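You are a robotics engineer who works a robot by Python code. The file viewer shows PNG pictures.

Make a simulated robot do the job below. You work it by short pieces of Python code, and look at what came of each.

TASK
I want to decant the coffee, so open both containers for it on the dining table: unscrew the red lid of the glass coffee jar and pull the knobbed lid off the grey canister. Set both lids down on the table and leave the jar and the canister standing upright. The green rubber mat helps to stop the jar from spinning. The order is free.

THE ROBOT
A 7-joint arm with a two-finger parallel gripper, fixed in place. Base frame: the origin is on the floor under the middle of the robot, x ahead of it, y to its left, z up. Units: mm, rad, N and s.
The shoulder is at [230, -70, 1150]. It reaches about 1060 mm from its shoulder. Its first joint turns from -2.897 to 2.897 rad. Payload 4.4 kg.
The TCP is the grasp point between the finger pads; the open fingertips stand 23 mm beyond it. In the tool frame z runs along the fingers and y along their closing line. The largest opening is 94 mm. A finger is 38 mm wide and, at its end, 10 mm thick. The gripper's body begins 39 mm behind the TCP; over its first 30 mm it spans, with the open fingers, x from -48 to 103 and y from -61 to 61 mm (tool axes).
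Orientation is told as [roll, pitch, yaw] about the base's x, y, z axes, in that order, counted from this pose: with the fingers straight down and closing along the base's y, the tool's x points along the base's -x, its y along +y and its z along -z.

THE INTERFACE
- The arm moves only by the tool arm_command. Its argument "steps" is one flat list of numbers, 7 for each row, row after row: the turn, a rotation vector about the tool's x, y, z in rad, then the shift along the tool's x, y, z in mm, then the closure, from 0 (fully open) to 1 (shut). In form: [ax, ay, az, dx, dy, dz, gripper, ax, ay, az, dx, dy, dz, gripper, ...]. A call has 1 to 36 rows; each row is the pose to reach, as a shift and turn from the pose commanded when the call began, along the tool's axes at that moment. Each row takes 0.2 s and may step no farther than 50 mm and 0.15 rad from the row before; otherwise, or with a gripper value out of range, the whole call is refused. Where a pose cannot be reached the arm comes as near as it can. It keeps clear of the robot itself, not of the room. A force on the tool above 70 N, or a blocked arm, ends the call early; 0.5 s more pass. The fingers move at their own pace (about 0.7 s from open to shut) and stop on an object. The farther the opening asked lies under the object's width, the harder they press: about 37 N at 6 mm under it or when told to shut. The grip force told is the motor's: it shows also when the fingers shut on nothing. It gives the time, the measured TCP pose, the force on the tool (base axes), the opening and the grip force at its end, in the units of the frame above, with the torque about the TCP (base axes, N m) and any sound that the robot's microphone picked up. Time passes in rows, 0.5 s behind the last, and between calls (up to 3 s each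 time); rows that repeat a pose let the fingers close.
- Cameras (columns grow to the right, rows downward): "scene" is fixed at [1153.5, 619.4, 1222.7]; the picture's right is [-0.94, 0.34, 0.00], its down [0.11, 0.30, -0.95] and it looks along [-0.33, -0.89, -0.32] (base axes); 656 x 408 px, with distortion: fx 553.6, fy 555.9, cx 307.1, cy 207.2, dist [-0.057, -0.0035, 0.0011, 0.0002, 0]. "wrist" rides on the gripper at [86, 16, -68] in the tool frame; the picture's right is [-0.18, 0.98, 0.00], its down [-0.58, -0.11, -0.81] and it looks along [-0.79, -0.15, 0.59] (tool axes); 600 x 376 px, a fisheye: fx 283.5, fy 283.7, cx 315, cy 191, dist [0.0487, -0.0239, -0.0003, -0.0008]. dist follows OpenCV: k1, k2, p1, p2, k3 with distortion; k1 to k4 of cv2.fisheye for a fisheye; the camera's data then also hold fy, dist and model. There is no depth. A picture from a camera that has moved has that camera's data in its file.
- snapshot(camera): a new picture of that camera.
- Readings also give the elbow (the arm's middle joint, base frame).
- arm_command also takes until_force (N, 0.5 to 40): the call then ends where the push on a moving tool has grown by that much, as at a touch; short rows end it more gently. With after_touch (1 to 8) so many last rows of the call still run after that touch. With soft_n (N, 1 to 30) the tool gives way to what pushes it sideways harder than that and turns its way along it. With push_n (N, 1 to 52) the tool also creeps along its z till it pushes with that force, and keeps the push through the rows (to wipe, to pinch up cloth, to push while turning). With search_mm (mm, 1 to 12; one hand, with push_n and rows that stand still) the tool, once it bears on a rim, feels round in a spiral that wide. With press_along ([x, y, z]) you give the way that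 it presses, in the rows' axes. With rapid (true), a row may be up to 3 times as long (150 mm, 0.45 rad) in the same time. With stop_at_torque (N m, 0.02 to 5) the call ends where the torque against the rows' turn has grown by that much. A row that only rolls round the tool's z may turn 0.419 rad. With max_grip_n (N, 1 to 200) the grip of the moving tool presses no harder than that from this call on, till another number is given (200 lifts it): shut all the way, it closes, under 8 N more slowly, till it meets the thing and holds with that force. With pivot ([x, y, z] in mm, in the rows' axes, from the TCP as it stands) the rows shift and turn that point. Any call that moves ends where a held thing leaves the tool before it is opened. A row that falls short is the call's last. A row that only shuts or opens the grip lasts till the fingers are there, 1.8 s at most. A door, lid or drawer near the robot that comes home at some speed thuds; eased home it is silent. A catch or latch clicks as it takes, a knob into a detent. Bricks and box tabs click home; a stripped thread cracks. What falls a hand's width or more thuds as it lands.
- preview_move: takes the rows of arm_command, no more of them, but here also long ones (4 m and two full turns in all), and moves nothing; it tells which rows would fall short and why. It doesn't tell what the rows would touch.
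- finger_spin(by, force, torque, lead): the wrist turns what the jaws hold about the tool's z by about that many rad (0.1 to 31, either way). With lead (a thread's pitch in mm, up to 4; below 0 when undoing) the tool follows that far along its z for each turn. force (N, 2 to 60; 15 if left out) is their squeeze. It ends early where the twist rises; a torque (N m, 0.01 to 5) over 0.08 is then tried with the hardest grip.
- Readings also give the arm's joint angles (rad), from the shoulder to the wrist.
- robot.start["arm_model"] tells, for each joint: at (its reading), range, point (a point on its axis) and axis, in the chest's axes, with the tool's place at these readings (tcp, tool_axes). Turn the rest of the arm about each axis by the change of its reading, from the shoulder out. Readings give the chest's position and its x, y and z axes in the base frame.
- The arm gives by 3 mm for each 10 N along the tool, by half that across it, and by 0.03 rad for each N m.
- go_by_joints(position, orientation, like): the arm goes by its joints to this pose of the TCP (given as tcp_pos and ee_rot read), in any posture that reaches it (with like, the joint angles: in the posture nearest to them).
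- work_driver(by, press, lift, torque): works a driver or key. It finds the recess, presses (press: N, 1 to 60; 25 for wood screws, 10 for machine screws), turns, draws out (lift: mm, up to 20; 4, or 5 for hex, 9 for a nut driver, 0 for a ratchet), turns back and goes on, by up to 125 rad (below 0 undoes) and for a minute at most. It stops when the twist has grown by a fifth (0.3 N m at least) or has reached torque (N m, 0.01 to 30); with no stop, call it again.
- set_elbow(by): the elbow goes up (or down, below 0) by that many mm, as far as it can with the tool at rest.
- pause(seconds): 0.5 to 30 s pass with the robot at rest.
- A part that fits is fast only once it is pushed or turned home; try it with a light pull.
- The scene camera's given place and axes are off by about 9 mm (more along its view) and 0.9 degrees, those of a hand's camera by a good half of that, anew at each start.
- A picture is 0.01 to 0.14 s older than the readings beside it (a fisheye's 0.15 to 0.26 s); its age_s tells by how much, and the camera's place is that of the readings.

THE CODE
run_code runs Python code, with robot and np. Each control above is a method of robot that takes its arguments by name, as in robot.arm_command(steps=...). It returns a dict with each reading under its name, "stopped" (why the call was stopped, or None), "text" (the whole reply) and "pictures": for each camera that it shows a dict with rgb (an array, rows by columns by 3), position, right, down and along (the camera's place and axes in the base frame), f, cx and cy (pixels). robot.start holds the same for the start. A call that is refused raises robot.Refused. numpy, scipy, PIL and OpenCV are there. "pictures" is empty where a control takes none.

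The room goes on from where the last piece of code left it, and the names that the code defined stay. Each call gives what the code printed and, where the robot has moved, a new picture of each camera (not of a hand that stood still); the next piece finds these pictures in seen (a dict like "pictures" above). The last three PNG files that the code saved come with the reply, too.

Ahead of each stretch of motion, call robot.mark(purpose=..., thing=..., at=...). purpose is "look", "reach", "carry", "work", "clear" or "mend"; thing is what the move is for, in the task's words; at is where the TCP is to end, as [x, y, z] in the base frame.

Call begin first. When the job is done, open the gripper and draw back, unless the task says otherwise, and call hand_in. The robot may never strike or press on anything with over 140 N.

Request:
begin()

```text
The code runs in /workdir/runs/start0.
t: 0.0
tcp_pos: [400.3, -439.1, 1145.0]
ee_rot: [0.001, 0.002, 0.002]
contact_force: [0.5, 1.1, 0.4]
moment: [0.01, -0.01, -0.02]
grip_width: 93.9
grasp_force: 0.1
joint angles: [1.112, 0.127, -0.031, 2.295, 0.007, 0.717, -1.148]
elbow: [273.7, -160.4, 1605.7]
chest position: [230.6, -1.1, 1149.7]
chest axes: [[1.0, 0.0, -0.0009], [0.0, 1.0, 0.0007], [0.0009, -0.0007, 1.0]]
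at 0 s; pictures: scene, wrist
```

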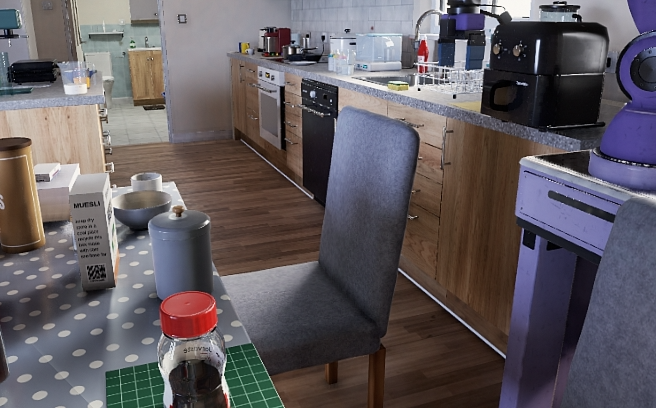

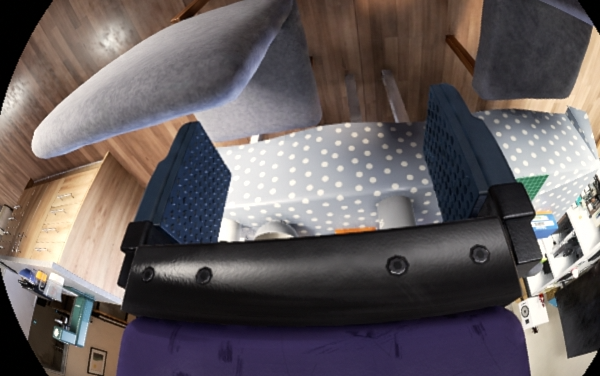

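```python
import cv2
from PIL import Image
print(robot.start.keys())
for k,v in robot.start.items():
    if k!='pictures': print(k,v)
for c,p in robot.start['pictures'].items():
    print(c,{k:v for k,v in p.items() if k!='rgb'})
im=robot.start['pictures']['scene']['rgb']
Image.fromarray(im).resize((1640,1020),Image.LANCZOS).save('s.png')
Image.fromarray(im[180:408,80:320]).resize((1200,1140),Image.LANCZOS).save('s2.png')
Image.fromarray(robot.start['pictures']['wrist']['rgb']).resize((1500,940),Image.LANCZOS).save('w.png')
```

```text
dict_keys(['stopped', 'text', 't', 'tcp_pos', 'ee_rot', 'contact_force', 'moment', 'grip_width', 'grasp_force', 'joint angles', 'elbow', 'chest position', 'chest axes', 'pictures', 'arm_model'])
stopped None
text t: 0.0
tcp_pos: [400.3, -439.1, 1145.0]
ee_rot: [0.001, 0.002, 0.002]
contact_force: [0.5, 1.1, 0.4]
moment: [0.01, -0.01, -0.02]
grip_width: 93.9
grasp_force: 0.1
joint angles: [1.112, 0.127, -0.031, 2.295, 0.007, 0.717, -1.148]
elbow: [273.7, -160.4, 1605.7]
chest position: [230.6, -1.1, 1149.7]
chest axes: [[1.0, 0.0, -0.0009], [0.0, 1.0, 0.0007], [0.0009, -0.0007, 1.0]]
t 0.0
tcp_pos [400.3, -439.1, 1145.0]
ee_rot [0.001, 0.002, 0.002]
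contact_force [0.5, 1.1, 0.4]
moment [0.01, -0.01, -0.02]
grip_width 93.9
grasp_force 0.1
joint angles [1.112, 0.127, -0.031, 2.295, 0.007, 0.717, -1.148]
elbow [273.7, -160.4, 1605.7]
chest position [230.6, -1.1, 1149.7]
chest axes [[1.0, 0.0, -0.0009], [0.0, 1.0, 0.0007], [0.0009, -0.0007, 1.0]]
arm_model {'at': [1.11108, 0.12811, -0.03211, 2.29563, 0.00628, 0.71785, -1.14755], 'range': [[-2.86234, 2.86234], [-1.46608, 2.05949], [-2.56563, 2.56563], [0.03491, 2.56563], [-2.86234, 2.86234], [-2.00713, 2.00713], [-3.00197, 3.00197]], 'point': [[-0.9, -69.3, -159.4], [-1.1, -69.2, 0.6], [6.7, -85.1, 139.4], [42.1, -160.0, 457.9], [91.1, -268.1, 385.9], [167.3, -436.9, 174.3], [167.4, -437.0, 104.3]], 'axis': [[0.0009, -0.0007, -1.0], [0.8961, 0.4438, 0.0005], [0.0558, -0.1138, 0.9919], [0.9098, 0.415, -0.0035], [0.2709, -0.6004, -0.7524], [0.9117, 0.4107, 0.0005], [0.001, -0.0008, -1.0]], 'slides': [False, False, False, False, False, False, False], 'tcp': [167.5, -437.1, -2.7], 'tool_axes': [[-1.0, 0.0, -0.001], [0.0, 1.0, -0.0008], [0.001, -0.0008, -1.0]]}
scene {'position': array([1153.5,  619.4, 1222.7]), 'right': array([-0.9389,  0.3441,  0.    ]), 'down': array([ 0.1116,  0.3044, -0.946 ]), 'along': array([-0.3255, -0.8882, -0.3242]), 'f': 553.6, 'cx': 307.1, 'cy': 207.2, 'fy': 555.9, 'dist': array([-0.057 , -0.0035,  0.0011,  0.0002,  0.    ]), 'model': 'radial', 'age_s': 0.091}
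wrist {'position': array([ 315.8, -424.4, 1214.7]), 'right': array([ 0.1839,  0.9829, -0.001 ]), 'down': array([ 0.5822, -0.1081,  0.8059]), 'along': array([ 0.7921, -0.1488, -0.592 ]), 'f': 283.5, 'cx': 315.0, 'cy': 191.0, 'fy': 283.7, 'dist': array([ 0.0487, -0.0239, -0.0003, -0.0008]), 'model': 'fisheye', 'age_s': 0.226}
at 0 s; pictures: s.png, s2.png, w.png
```

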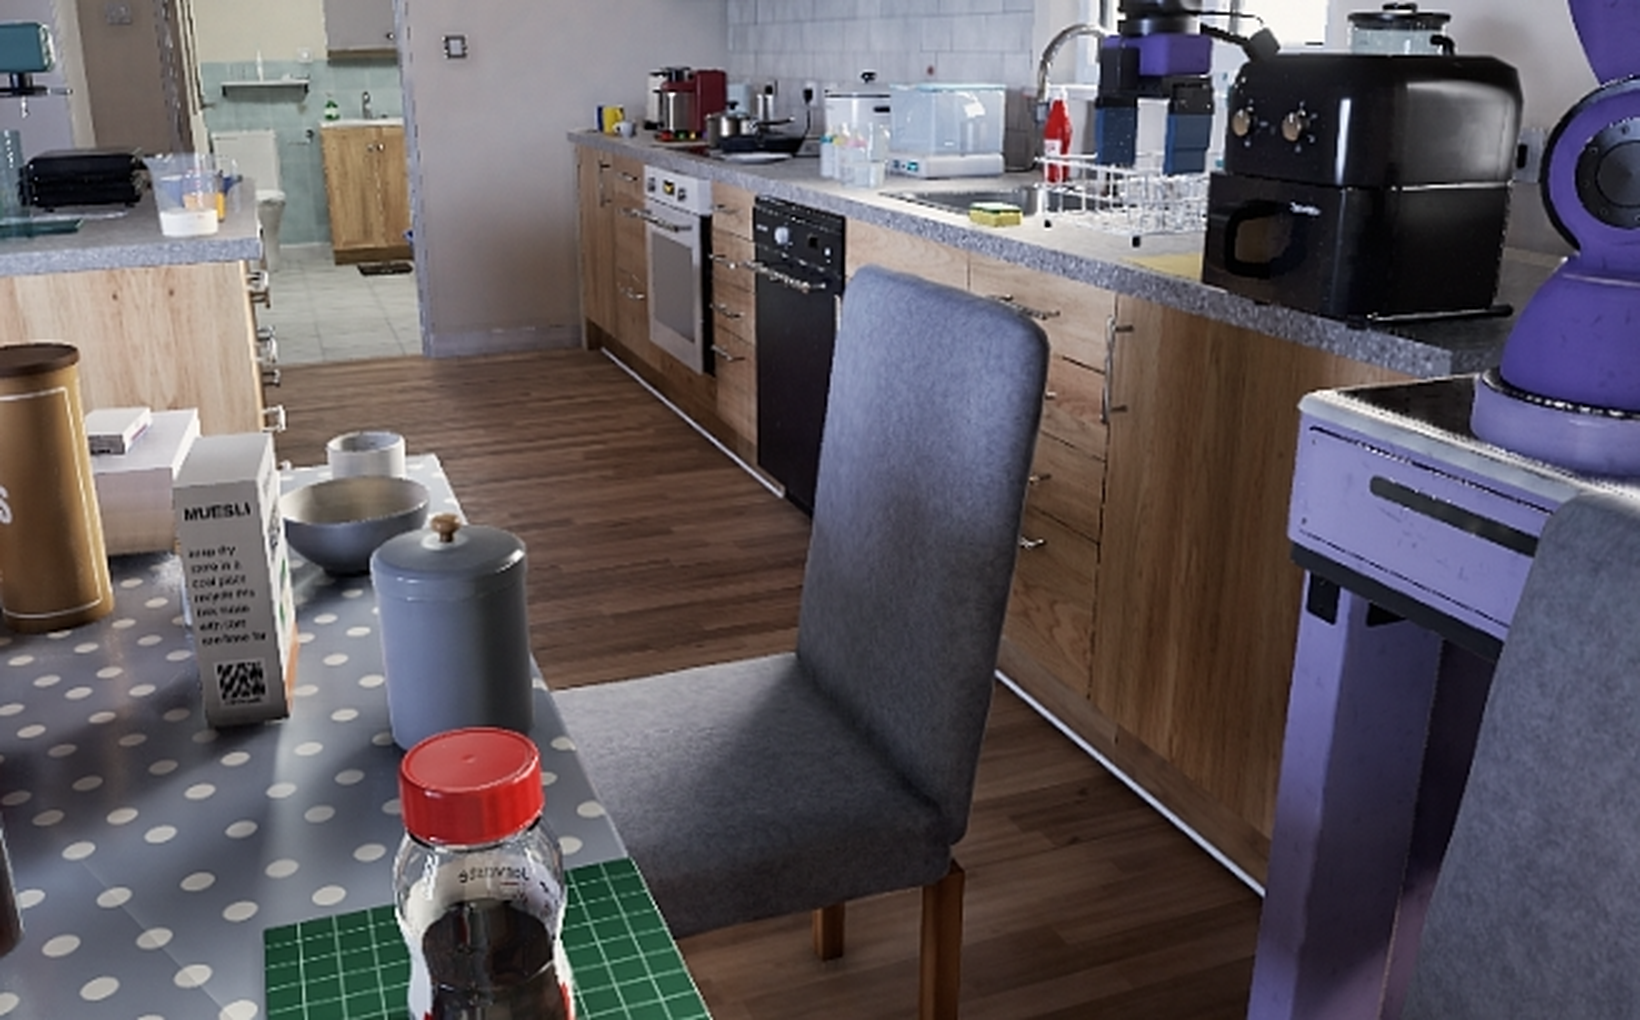

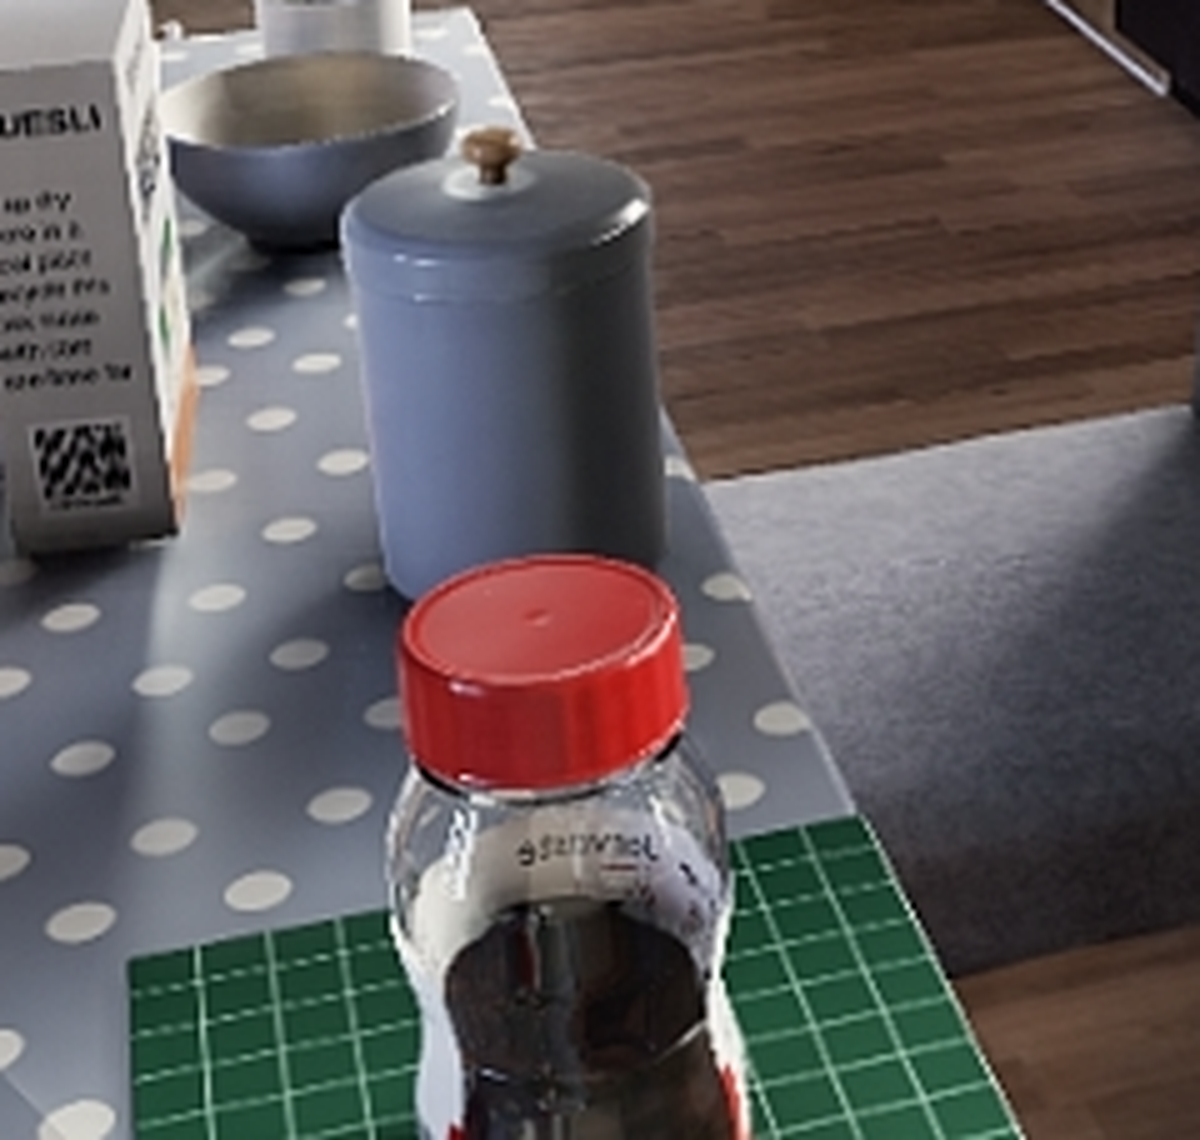

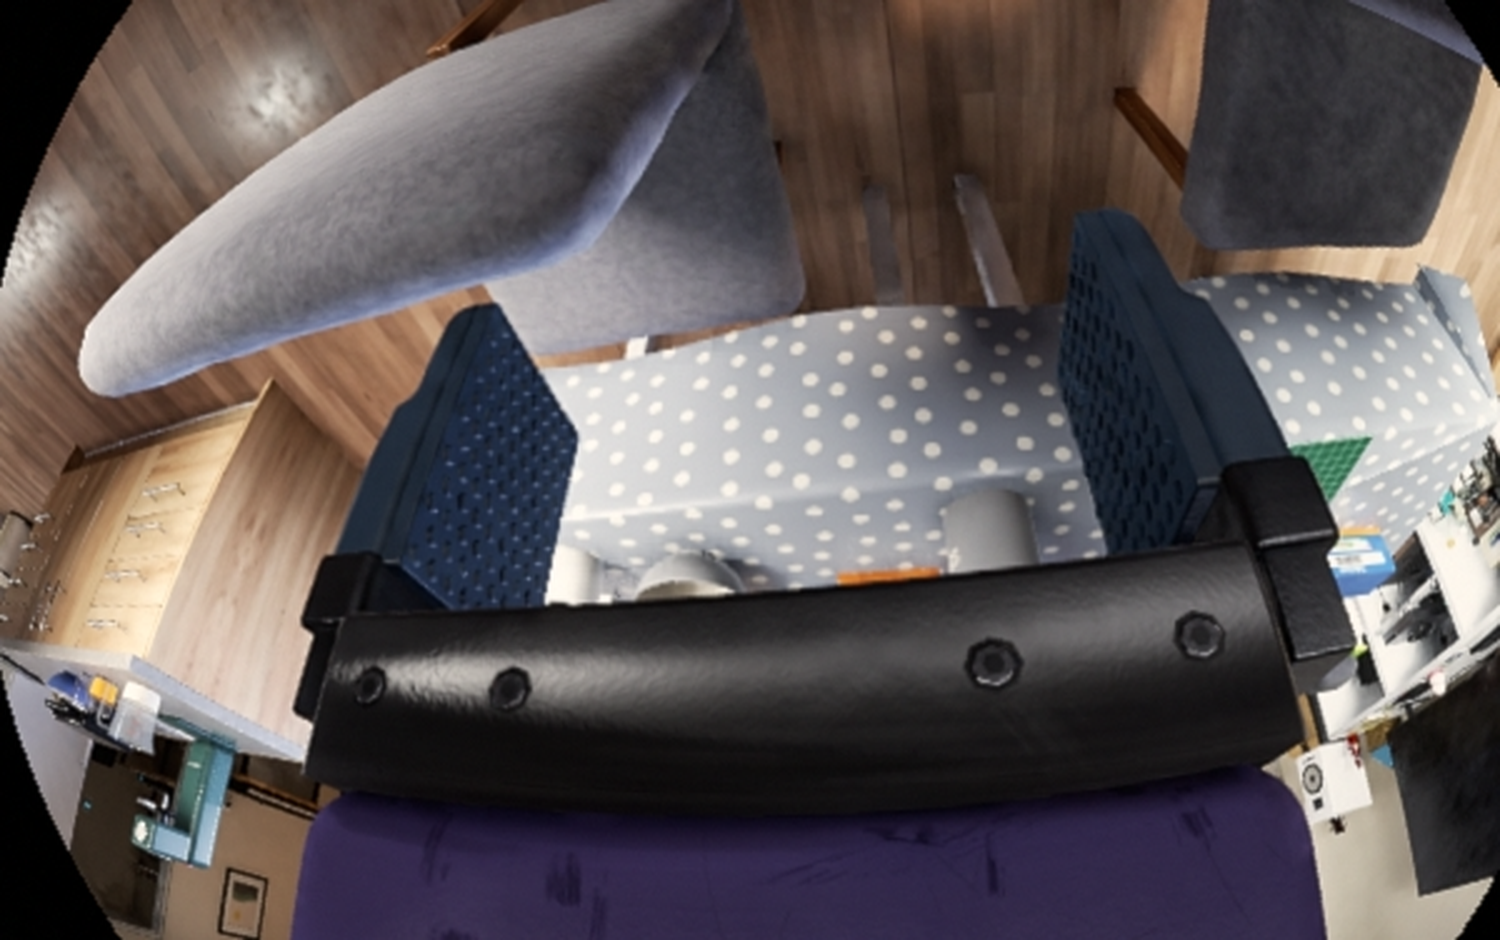

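```python
from scipy.spatial.transform import Rotation as Rot
def Kof(p): return np.array([[p['f'],0,p['cx']],[0,p.get('fy',p['f']),p['cy']],[0,0,1.]])
def Rof(p): return np.array([p['right'],p['down'],p['along']],float)
def ray(p,uv):
    uv=np.array(uv,float).reshape(-1,1,2)
    if p['model']=='fisheye': n=cv2.fisheye.undistortPoints(uv,Kof(p),np.array(p['dist'],float))
    else: n=cv2.undistortPoints(uv,Kof(p),np.array(p['dist'],float))
    n=n.reshape(-1,2); d=np.c_[n,np.ones(len(n))]@Rof(p)
    d/=np.linalg.norm(d,axis=1)[:,None]
    return d if len(d)>1 else d[0]
def proj(p,X):
    X=np.array(X,float).reshape(-1,3); c=(X-p['position'])@Rof(p).T
    if p['model']=='fisheye':
        r=np.hypot(c[:,0],c[:,1]); th=np.arctan2(r,c[:,2]); k=p['dist']
        td=th*(1+k[0]*th**2+k[1]*th**4+k[2]*th**6+k[3]*th**8)
        uv=np.c_[p['f']*td*c[:,0]/r+p['cx'],p['fy']*td*c[:,1]/r+p['cy']]
    else: uv=cv2.projectPoints(c,np.zeros(3),np.zeros(3),Kof(p),np.array(p['dist'],float))[0].reshape(-1,2)
    return uv if len(uv)>1 else uv[0]
def onz(p,uv,z):
    d=ray(p,uv); o=np.array(p['position'])
    return o+d*((z-o[2])/d[...,2])[...,None]
def tri(obs):
    A=np.zeros((3,3));b=np.zeros(3)
    for p,uv in obs:
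        d=ray(p,uv);M=np.eye(3)-np.outer(d,d);A+=M;b+=M@p['position']
    X=np.linalg.solve(A,b)
    return X,[np.round(proj(p,X)-uv,1) for p,uv in obs]
np.set_printoptions(precision=3,suppress=True,linewidth=150)
S0=robot.start['pictures']['scene'];W0=robot.start['pictures']['wrist']
for z in (720,740,760,780):
    print(z,'scene edge',onz(S0,[(173,182),(211,260),(251,343),(283,405)],z)[:,:2].round(), 'wrist edge',onz(W0,[(230,207),(330,196),(420,187),(548,175)],z)[:,:2].round())
    print('   can base', onz(S0,(185,290),z), onz(W0,(395,197),z))
    print('   mat', onz(S0,[(106,372),(251,343)],z))
print(proj(S0,robot.start['tcp_pos']))
for z in (880,900,920,940): print(z,onz(S0,(188,303.5),z),onz(S0,(178,209),z))
```

```text
720 scene edge [[  971. -1143.]
 [  970.  -496.]
 [  970.  -148.]
 [  968.    17.]] wrist edge [[1014. -840.]
 [1011. -509.]
 [1015. -235.]
 [1032.  246.]]
   can base [1044.523 -372.776  720.   ] [1054.025 -310.153  720.   ]
   mat [[1197.656 -144.196  720.   ]
 [ 970.287 -147.789  720.   ]]
740 scene edge [[  978. -1073.]
 [  977.  -452.]
 [  978.  -117.]
 [  976.    41.]] wrist edge [[ 986. -823.]
 [ 983. -505.]
 [ 987. -242.]
 [1003.  219.]]
   can base [1048.858 -333.302  740.   ] [1024.179 -314.772  740.   ]
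   mat [[1195.9   -113.816  740.   ]
 [ 977.576 -117.266  740.   ]]
760 scene edge [[  985. -1003.]
 [  984.  -407.]
 [  985.   -87.]
 [  983.    65.]] wrist edge [[ 958. -806.]
 [ 955. -502.]
 [ 959. -250.]
 [ 974.  192.]]
   can base [1053.194 -293.829  760.   ] [ 994.334 -319.391  760.   ]
   mat [[1194.143  -83.436  760.   ]
 [ 984.866  -86.744  760.   ]]
780 scene edge [[ 992. -933.]
 [ 992. -363.]
 [ 992.  -56.]
 [ 990.   89.]] wrist edge [[ 929. -790.]
 [ 927. -499.]
 [ 931. -258.]
 [ 945.  165.]]
   can base [1057.53  -254.355  780.   ] [ 964.489 -324.009  780.   ]
   mat [[1192.386  -53.056  780.   ]
 [ 992.155  -56.221  780.   ]]
[462.473  55.929]
880 [1081.087  -18.501  880.   ] [1043.034 -394.131  880.   ]
900 [1085.313   18.727  900.   ] [1049.481 -334.981  900.   ]
920 [1089.539   55.955  920.   ] [1055.928 -275.831  920.   ]
940 [1093.765   93.183  940.   ] [1062.374 -216.682  940.   ]
at 0 s; pictures: none, as the robot has not moved
```

```python
def topmap(p,z,x0=900,x1=1400,y0=-900,y1=400,s=1.0,name='top.png'):
    xs=np.arange(x1,x0,-1/s);ys=np.arange(y1,y0,-1/s)
    Y,X=np.meshgrid(ys,xs);P=np.c_[X.ravel(),Y.ravel(),np.full(X.size,z)]
    uv=proj(p,P).astype(np.float32).reshape(X.shape+(2,))
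    o=cv2.remap(p['rgb'],uv[...,0],uv[...,1],cv2.INTER_CUBIC)
    for x in range(int(np.ceil(x0/100))*100,x1,100):
        r=int((x1-x)*s);cv2.line(o,(0,r),(o.shape[1],r),(255,255,0),1);cv2.putText(o,str(x),(2,r-2),0,0.5,(255,255,0),1)
    for y in range(int(np.ceil(y0/100))*100,y1,100):
        c=int((y1-y)*s);cv2.line(o,(c,0),(c,o.shape[0]),(255,255,0),1);cv2.putText(o,str(y),(c+2,12),0,0.5,(255,255,0),1)
    Image.fromarray(o).save(name)
topmap(S0,745)
R0=np.diag([-1.,1,-1])
def Rm(rpy): return Rot.from_euler('xyz',rpy).as_matrix()@R0
cur={'p':np.array(robot.start['tcp_pos']),'R':Rm(robot.start['ee_rot'])}
def row(p,R,g,base=None):
    b=base or cur
    return list(Rot.from_matrix(b['R'].T@R).as_rotvec())+list(b['R'].T@(np.array(p,float)-b['p']))+[g]
for tgt in [(1050,-320,900),(1050,-320,1000),(1087,30,890),(1087,30,980),(1050,-185,790),(1040,-450,790),(1030,-170,760),(1030,240,760)]:
    r=robot.preview_move(steps=row((950,-320,1050),R0,0)+row(tgt,R0,0))
    print(tgt,r['text'])
```

```text
(1050, -320, 900) every row is in reach
(1050, -320, 1000) every row is in reach
(1087, 30, 890) every row is in reach
(1087, 30, 980) every row is in reach
(1050, -185, 790) every row is in reach
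(1040, -450, 790) would fall short: row 2 (row 2: the arm is stretched; short by 44.0 mm and 0.0 rad; no clear posture reaches the last pose from here)
(1030, -170, 760) every row is in reach
(1030, 240, 760) every row is in reach
at 0 s; pictures: scene, wrist, top.png
```

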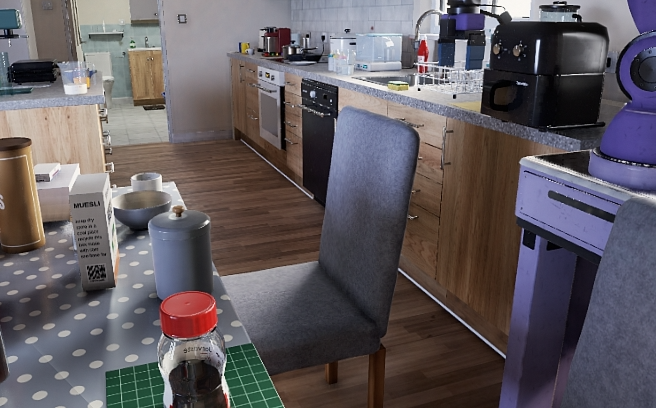

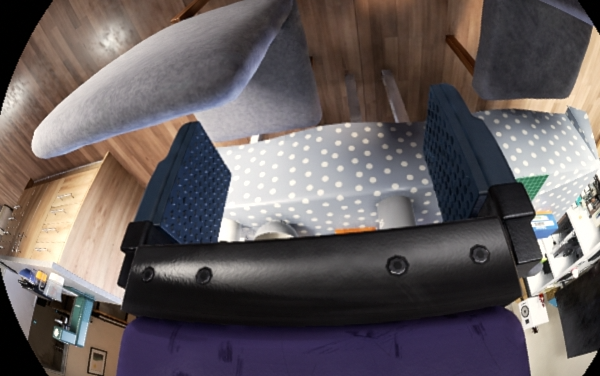

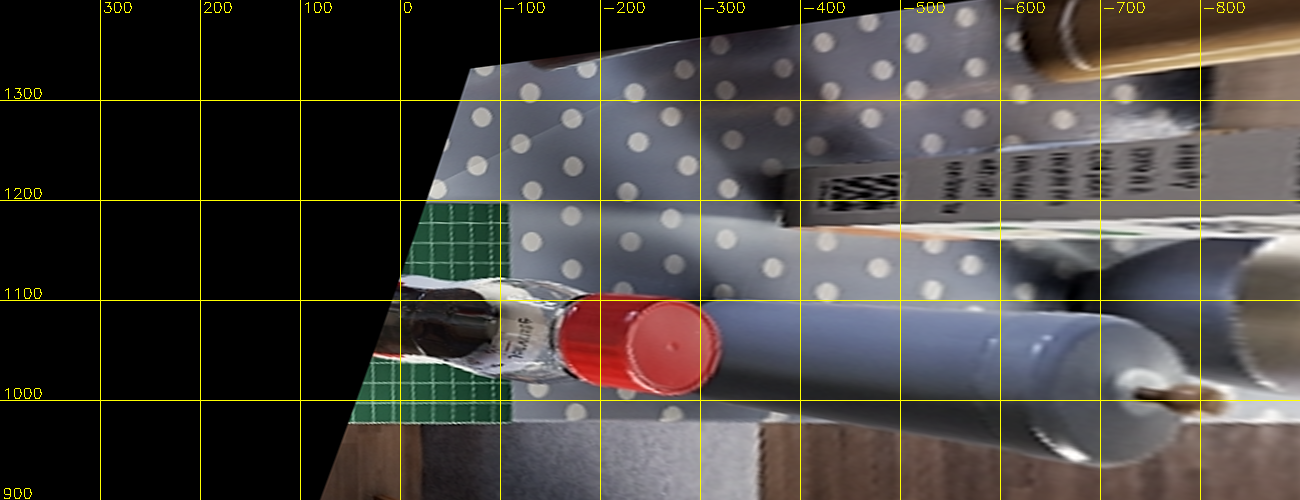

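```python
from scipy.spatial.transform import Slerp
from scipy.interpolate import PchipInterpolator
cur={'p':np.array(robot.start['tcp_pos'],float),'R':Rm(robot.start['ee_rot']),'g':0.0}
def G(w): return float(np.clip(1-w/94.,0,1))
def path(pts,R=None,g=None,step=42,astep=0.13,nmin=3,bez=True):
    R=cur['R'] if R is None else R; g=cur['g'] if g is None else g
    P=np.array([cur['p']]+[np.array(q,float) for q in pts])
    t=np.linspace(0,1,400);n=len(P)-1
    from math import comb
    C=sum(comb(n,i)*((1-t)**(n-i)*t**i)[:,None]*P[i] for i in range(n+1))
    s=np.r_[0,np.cumsum(np.linalg.norm(np.diff(C,axis=0),axis=1))];L=s[-1]
    rv=Rot.from_matrix(cur['R'].T@R).as_rotvec();A=np.linalg.norm(rv)
    for N in range(nmin,80):
        k=np.arange(N)+0.5;w=np.minimum(1,np.minimum(k,N-k)/2.5);u=np.cumsum(w)/w.sum()
        m=w.max()/w.sum()
        if m*L<=step and m*A<=astep: break
    out=[]
    for ui in u:
        p=np.array([np.interp(ui*L,s,C[:,j]) for j in range(3)]) if L>1e-6 else P[-1]
        out.append((p,cur['R']@Rot.from_rotvec(rv*ui).as_matrix(),float(np.clip(cur['g']+(g-cur['g'])*ui,0,1))))
    return out
def flat(poses): return [float(v) for p,R,g in poses for v in row(p,R,g)]
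log=[]
def run(poses,**kw):
    r=robot.arm_command(steps=flat(poses),**kw);log.append(r)
    p,R,g=poses[-1]
    if r['stopped'] or 'push_n' in kw or 'soft_n' in kw:
        cur.update(p=np.array(r['tcp_pos'],float),R=Rm(r['ee_rot']),g=g)
    else: cur.update(p=np.array(p,float),R=R,g=g)
    print(r['text']);return r
def crop(p,box,k,name):
    x0,y0,x1,y1=box
    Image.fromarray(p['rgb'][y0:y1,x0:x1]).resize((int((x1-x0)*k),int((y1-y0)*k)),Image.BICUBIC).save(name)
ps=path([(800,-350,1145),(1010,-320,1005)],R0,0)
print(len(ps),robot.preview_move(steps=flat(ps))['text'])
robot.mark(purpose='reach',thing='knobbed lid of the grey canister',at=[1010,-320,1005])
r=run(ps)
```

```text
18 every row is in reach
t: 4.8
tcp_pos: [1008.7, -320.1, 1006.6]
ee_rot: [0.001, -0.001, -0.001]
contact_force: [-0.1, 0.5, -0.1]
moment: [0.0, 0.03, 0.03]
grip_width: 93.9
grasp_force: 0.0
joint angles: [0.356, 1.07, 0.099, 0.979, -0.098, 1.094, -0.262]
elbow: [633.5, -213.4, 1335.2]
joints allow a turn about the tool's z of: [3.665, -3.142]
chest position: [232.3, -0.5, 1149.4]
chest axes: [[1.0, 0.0, -0.0017], [0.0, 1.0, 0.0007], [0.0017, -0.0007, 1.0]]
at 5 s; pictures: scene, wrist
```

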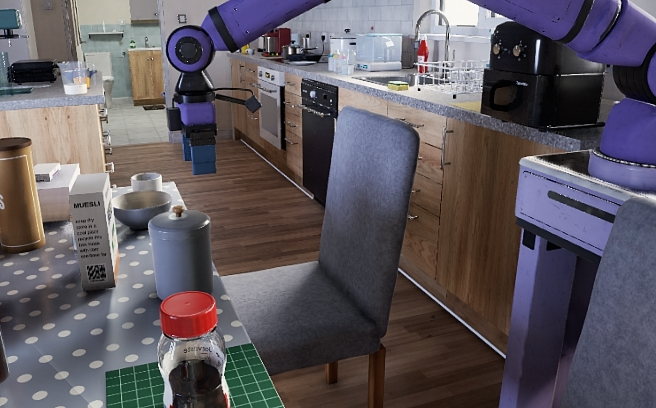

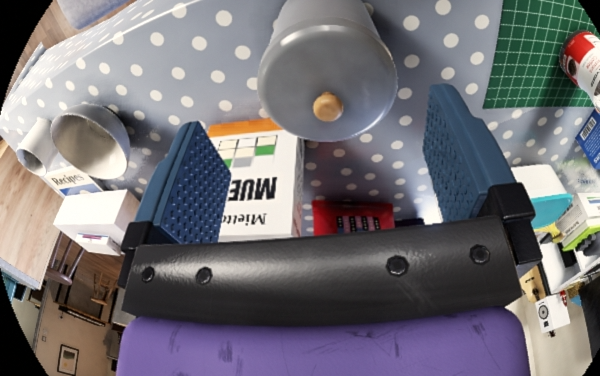

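```python
S1=seen['scene'];W1=seen['wrist']
crop(W1,(240,0,420,160),6,'a.png');crop(S1,(135,120,235,260),8,'b.png')
topmap(W1,745)
print(tri([(S1,(178,209.7)),(W1,(327.5,107))]))
print(tri([(S1,(105.6,372)),(W1,(483,108))]))
print(proj(S1,[np.array(r['tcp_pos'])+d for d in [(19,47,-23),(-19,47,-23),(19,57,-23),(-19,57,-23),(19,-47,-23)]]))
```

```text
(array([1051.627, -319.467,  904.273]), [array([-0.2, -0.1]), array([ 0.1, -0.6])])
(array([1195.41 ,  -95.419,  752.271]), [array([-0.,  0.]), array([ 0. , -0.1])])
[[192.615 171.018]
 [215.391 168.916]
 [193.585 172.529]
 [216.572 170.387]
 [184.355 158.151]]
at 5 s; pictures: a.png, b.png, top.png
```

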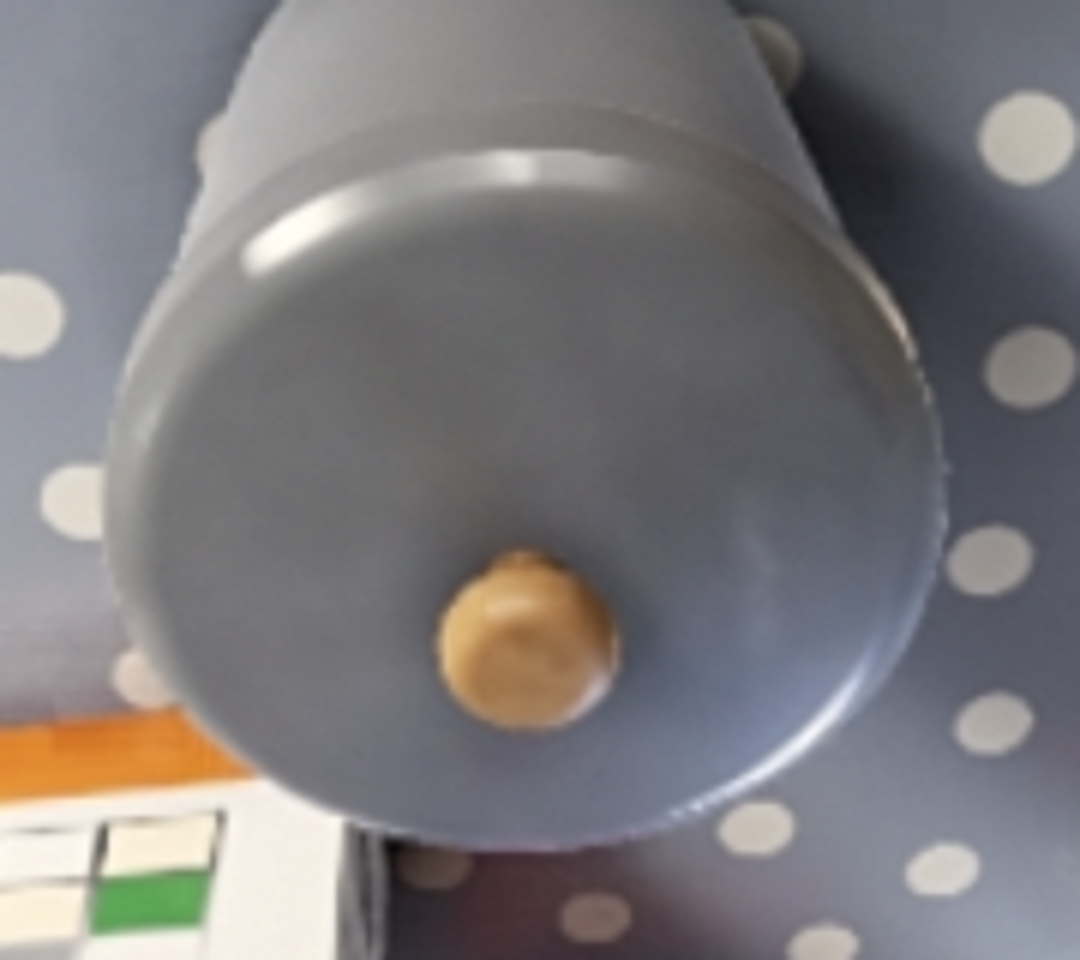

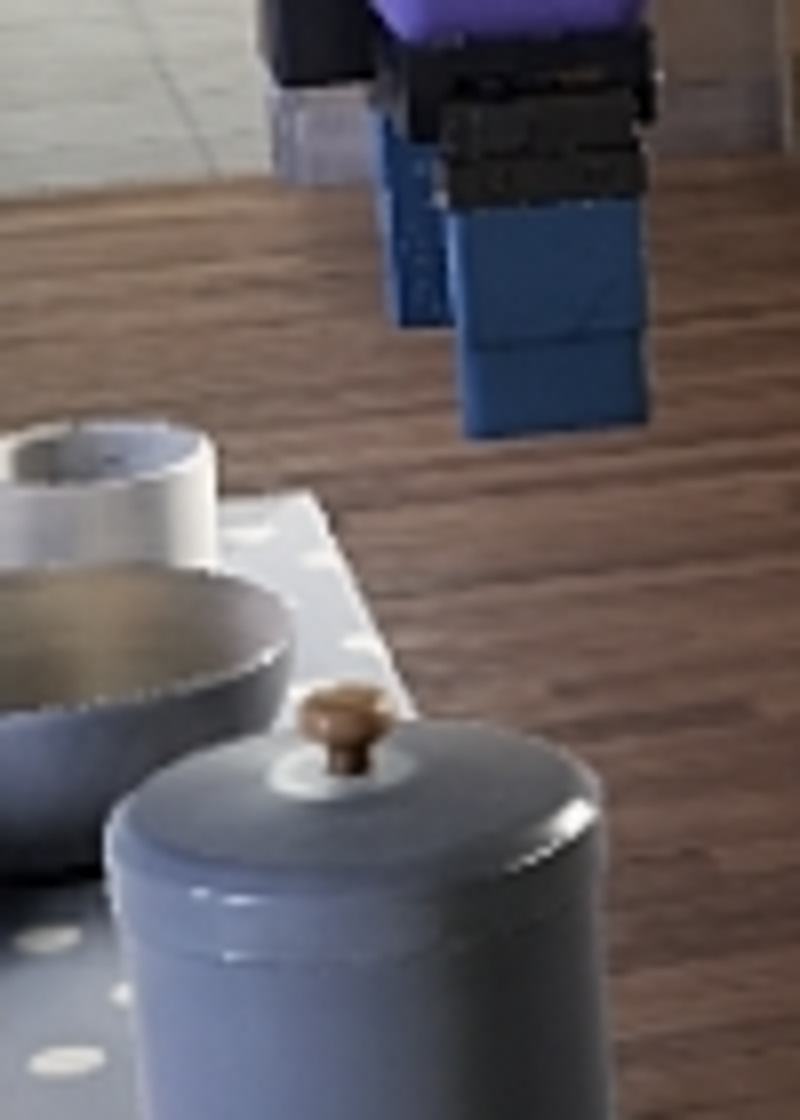

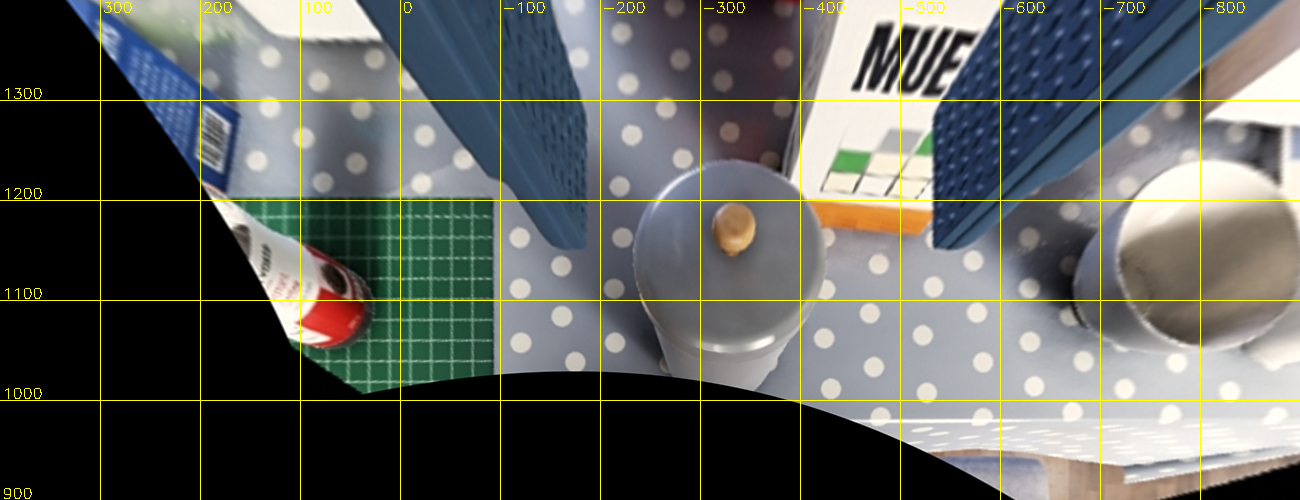

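```python
r1=r
Rt=Rm(r['ee_rot']);pt=np.array(r['tcp_pos'])
tips=np.array([(19,-47,23),(-19,-47,23),(19,47,23),(-19,47,23),(19,-47,-15),(-19,-47,-15),(19,47,-15),(-19,47,-15)])
uv=proj(W1,pt+tips@Rt.T);print(uv)
def overlay(p,box,k,name,pts,rad=2):
    x0,y0,x1,y1=box
    o=np.array(Image.fromarray(p['rgb'][y0:y1,x0:x1]).resize((int((x1-x0)*k),int((y1-y0)*k)),Image.BICUBIC))
    for u,v in np.array(pts).reshape(-1,2): cv2.circle(o,(int((u+.5-x0)*k),int((v+.5-y0)*k)),rad,(0,255,0),-1)
    Image.fromarray(o).save(name)
overlay(W1,(130,70,530,260),4,'a.png',uv,3)
print(tri([(S1,(177.7+1,209.2-2)),(W1,(327.7,106.8))]))
print(tri([(S1,(178.1+1,215.7-2)),(W1,(327,98))]))
print(tri([(S1,(105.6+1,372-2)),(W1,(483,108))]))
```

```text
[[203.208 123.227]
 [235.753 176.756]
 [425.71   89.782]
 [418.488 154.775]
 [177.342 193.91 ]
 [222.885 241.83 ]
 [457.495 161.118]
 [437.607 222.557]]
(array([1049.468, -319.223,  908.247]), [array([0.2, 0.1]), array([-0.1,  0.5])])
(array([1049.781, -319.394,  896.27 ]), [array([0.1, 0.1]), array([-0. ,  0.2])])
(array([1193.731,  -96.747,  754.325]), [array([-0.,  0.]), array([ 0., -0.])])
at 5 s; pictures: a.png
```

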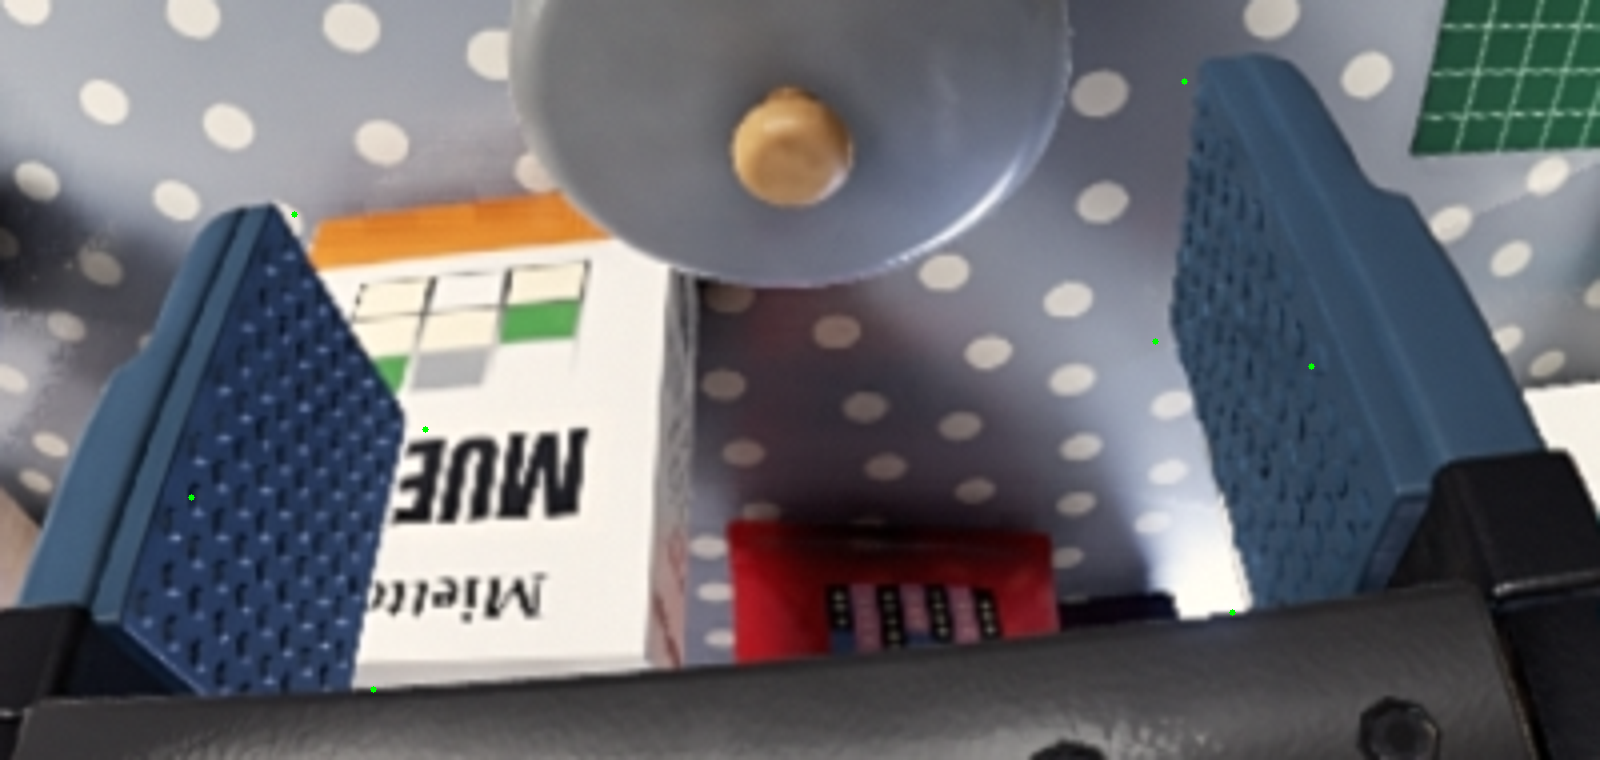

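```python
from scipy import ndimage as ndi
from scipy.optimize import least_squares
def dots(p,z=751,xr=(990,1400),yr=(-650,330)):
    s=1.0
    xs=np.arange(xr[0],xr[1]);ys=np.arange(yr[0],yr[1])
    Y,X=np.meshgrid(ys,xs);P=np.c_[X.ravel(),Y.ravel(),np.full(X.size,z)]
    uv=proj(p,P).astype(np.float32).reshape(X.shape+(2,))
    o=cv2.remap(p['rgb'],uv[...,0],uv[...,1],cv2.INTER_CUBIC).astype(np.float32)[...,0]
    yy,xx=np.mgrid[-15:16,-15:16];T=ndi.gaussian_filter((np.hypot(xx,yy)<9.7).astype(np.float32),1.2)
    m=cv2.matchTemplate(o,T,cv2.TM_CCOEFF_NORMED)
    pk=np.argwhere((m==ndi.maximum_filter(m,21))&(m>0.9));out=[]
    for i,j in pk:
        if 0<i<m.shape[0]-1 and 0<j<m.shape[1]-1 and o[i+15,j+15]>30:
            di=.5*(m[i-1,j]-m[i+1,j])/(m[i-1,j]-2*m[i,j]+m[i+1,j]);dj=.5*(m[i,j-1]-m[i,j+1])/(m[i,j-1]-2*m[i,j]+m[i,j+1])
            out.append((xs[i+15]+di,ys[j+15]+dj,z))
    out=np.array(out).reshape(-1,3)
    return out,(proj(p,out).reshape(-1,2) if len(out) else out[:,:2])
def adj(p,e):
    q=dict(p);R=Rof(p);q['position']=np.array(p['position'])+R.T@e[:3]
    R2=Rot.from_rotvec(e[3:6]).as_matrix()@R;q['right'],q['down'],q['along']=R2;return q
dS,uS=dots(S1);dW,uW=dots(W1)
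pairs=[]
for a,ua in zip(dS,uS):
    d=np.linalg.norm(dW-a,axis=1);j=d.argmin()
    if d[j]<22: pairs.append((ua,uW[j],a));print(a[:2].round(1),(dW[j]-a)[:2].round(1))
tipsW=np.array([(275,203),(405,413),(1200,59),(1171,318)])/4+[130-.5,70-.5]
tipsX=pt+tips[:4]@Rt.T
fS=np.array([(192.6,174.3),(215.5,172.9),(184.0,160.5)]);fX=pt+np.array([(19,57,-23),(-19,57,-23),(19,-47,-23)])
def res(x):
    s=adj(S1,x[:6]);w=adj(W1,x[6:12]);z=x[12];o=[]
    o+=list(x[:6]/[4,4,8,.009,.009,.009])+list(x[6:12]/[2.5,2.5,5,.005,.005,.005])
    o+=list((proj(w,tipsX)-tipsW).ravel()/1.0)+list((proj(s,fX)-fS).ravel()/0.7)
    for i,(ua,uw,a) in enumerate(pairs):
        X=[x[16+2*i],x[17+2*i],z];o+=list((proj(s,X)-ua)/.4)+list((proj(w,X)-uw)/.4)
    K=x[13:16];o+=list((proj(s,K)-(177.7,209.2))/.5)+list((proj(w,K)-(327.7,106.8))/.7)
    return np.array(o)
x0=np.r_[np.zeros(12),751,1050,-319,906,np.ravel([a[:2] for _,_,a in pairs])]
sol=least_squares(res,x0,x_scale='jac');x=sol.x
sd=np.sqrt(np.diag(np.linalg.inv(sol.jac.T@sol.jac)))
print(x[:6],x[6:12],x[12:16],sd[12:16],np.sqrt(np.mean(sol.fun**2)));print(sol.fun[:26])
eS,eW=x[:6].copy(),x[6:12].copy()
print(tri([(adj(S1,eS),(178.1,215.7)),(adj(W1,eW),(327,98))]))
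```

```text
[1110.7 -517.4] [ -0.6 -11.6]
[1132.2 -161.3] [-1.9 -1.8]
[1132.6 -464.7] [ -0.4 -10.4]
[1158.7 -121.5] [-0.6 -0.7]
[1208.  -216.7] [ 1.1 -4.4]
[1234.  -276.1] [ 2.3 -6.3]
[1257.  -227.2] [ 2.3 -5.5]
[1259.1 -320.4] [ 2.6 -8.4]
[1281.8 -259. ] [ 3.3 -7. ]
[1305.3 -223.1] [ 3.6 -5.4]
[1308.  -313.2] [ 4.  -8.8]
[1328.3 -272.5] [ 4.9 -7.4]
[1330.6 -370.8] [  4.4 -11.2]
[ 3.087 -1.303 -1.766 -0.001  0.002 -0.009] [ 0.412  1.145  5.121 -0.002  0.    -0.002] [ 753.344 1051.035 -319.205  909.41 ] [1.879 0.876 0.645 1.1  ] 0.5496532560505065
[ 0.772 -0.326 -0.221 -0.087  0.246 -1.042  0.165  0.458  1.024 -0.334  0.087 -0.442 -0.282 -1.6    1.614  1.93  -0.33  -1.607 -0.818  2.231  0.418
  0.898  0.452 -0.483 -0.416  0.128]
(array([1051.49 , -319.37 ,  897.408]), [array([-0.1, -0.1]), array([ 0. , -0.3])])
at 5 s; pictures: none, as the robot has not moved
```

```python
robot.mark(purpose='reach',thing='knobbed lid of the grey canister',at=[1051,-319,923])
r=run(path([(1052,-319.2,985),(1052,-319.2,922)],R0,G(46),step=28))
```

```text
t: 6.3
tcp_pos: [1051.3, -320.2, 924.7]
ee_rot: [0.002, 0.0, 0.001]
contact_force: [-0.7, 0.8, 0.8]
moment: [0.01, 0.01, -0.01]
grip_width: 46.1
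grasp_force: 0.1
joint angles: [0.325, 1.304, 0.094, 0.684, -0.098, 1.154, -0.26]
elbow: [666.1, -215.3, 1234.3]
joints allow a turn about the tool's z of: [3.491, -2.967]
chest position: [232.5, -0.5, 1149.4]
chest axes: [[1.0, 0.0, -0.0018], [0.0, 1.0, 0.0007], [0.0018, -0.0007, 1.0]]
at 6 s; pictures: scene, wrist
```

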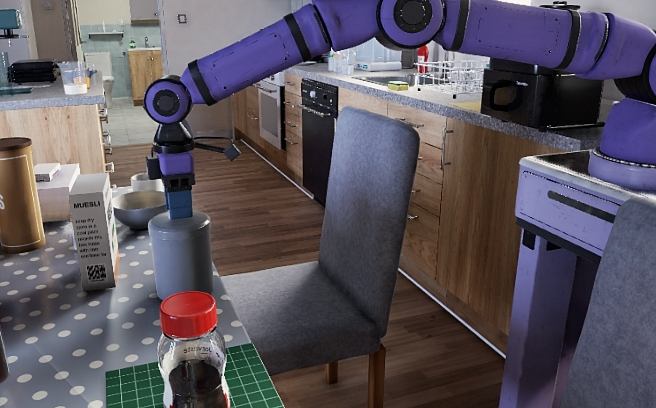

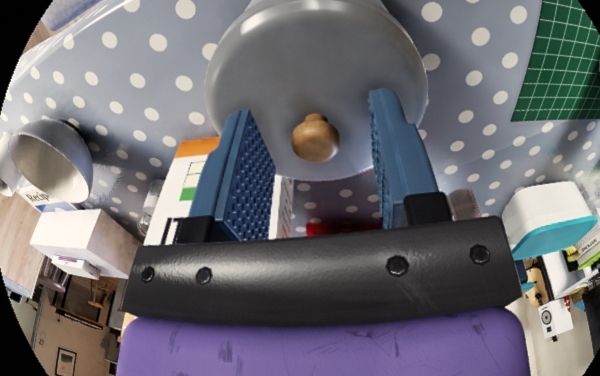

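```python
S2=seen['scene'];W2=seen['wrist'];r2=r
w2=adj(W2,eW);w1=adj(W1,eW);s1=adj(S1,eS)
Rt=Rm(r['ee_rot']);pt=np.array(r['tcp_pos'])
tp=np.array([(19,-23,23),(-19,-23,23),(19,23,23),(-19,23,23),(0,0,23),(0,0,15)])
overlay(W2,(200,60,440,210),6,'a.png',proj(w2,pt+tp@Rt.T),3)
print(proj(w2,[(1051,-319.2,909.4),(1051,-319.2,897.4)]))
print(tri([(s1,(177.7,209.2)),(w1,(327.7,106.8)),(w2,(315.5,141))]))
print(tri([(w1,(327.7,106.8)),(w2,(315.5,141))]))
```

```text
[[319.068 144.756]
 [318.719 125.328]]
(array([1050.681, -319.905,  908.795]), [array([0.2, 0.2]), array([-1.1, -0.8]), array([1.7, 2.4])])
(array([1055.257, -320.548,  903.005]), [array([-1.2, -0.4]), array([2. , 0.7])])
at 6 s; pictures: a.png
```

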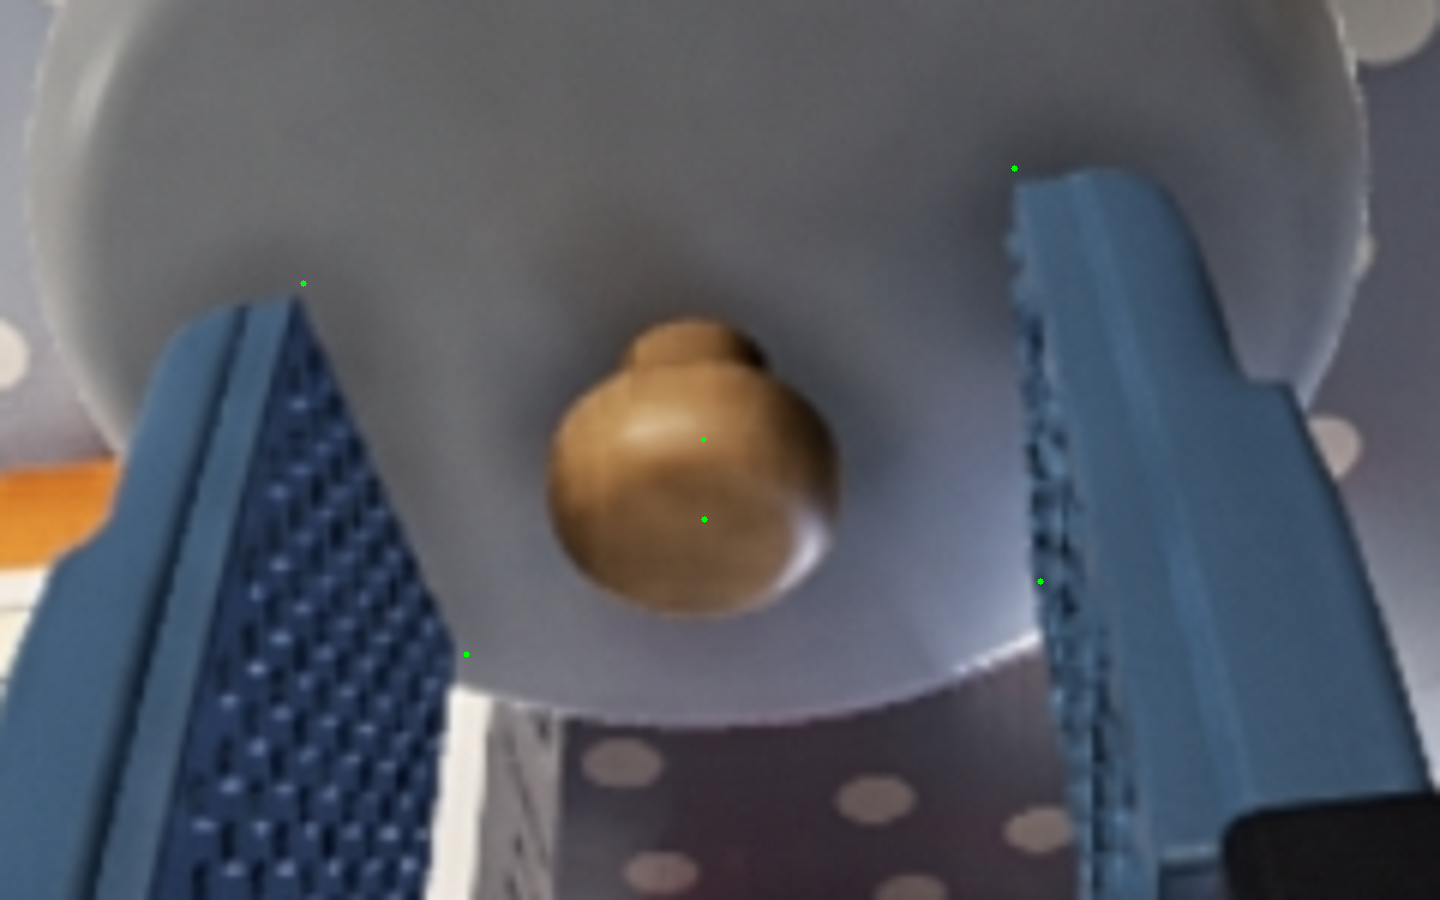

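```python
p=cur['p']+[0,0,-3]
robot.mark(purpose='reach',thing='knobbed lid of the grey canister',at=[1051,-320,921])
r=run([(p,R0,G(34)),(p,R0,1.0)])
robot.mark(purpose='work',thing='knobbed lid of the grey canister',at=[1051,-320,933])
if 14<r['grip_width']<28:
    r=run([(p+[0,0,d],R0,1.0) for d in (2,5,8,12)])
```

```text
t: 7.0
tcp_pos: [1051.5, -319.4, 923.1]
ee_rot: [0.002, 0.0, 0.001]
contact_force: [-1.2, 0.2, 4.1]
moment: [0.03, -0.03, 0.0]
grip_width: 19.0
grasp_force: 37.1
joint angles: [0.325, 1.307, 0.094, 0.682, -0.098, 1.154, -0.26]
elbow: [667.7, -210.8, 1231.0]
joints allow a turn about the tool's z of: [3.491, -2.967]
chest position: [232.2, -0.4, 1149.4]
chest axes: [[1.0, 0.0, -0.0016], [0.0, 1.0, 0.0006], [0.0016, -0.0006, 1.0]]
t: 8.3
tcp_pos: [1050.9, -318.5, 933.5]
ee_rot: [0.002, 0.0, 0.001]
contact_force: [-0.2, 0.1, -0.6]
moment: [0.0, 0.01, 0.03]
grip_width: 19.0
grasp_force: 36.8
joint angles: [0.325, 1.292, 0.094, 0.686, -0.096, 1.164, -0.26]
elbow: [664.7, -213.2, 1239.2]
joints allow a turn about the tool's z of: [3.491, -2.967]
chest position: [232.4, -0.5, 1149.4]
chest axes: [[1.0, 0.0, -0.0018], [0.0, 1.0, 0.0007], [0.0018, -0.0007, 1.0]]
heard: pop
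at 8 s; pictures: scene, wrist
```

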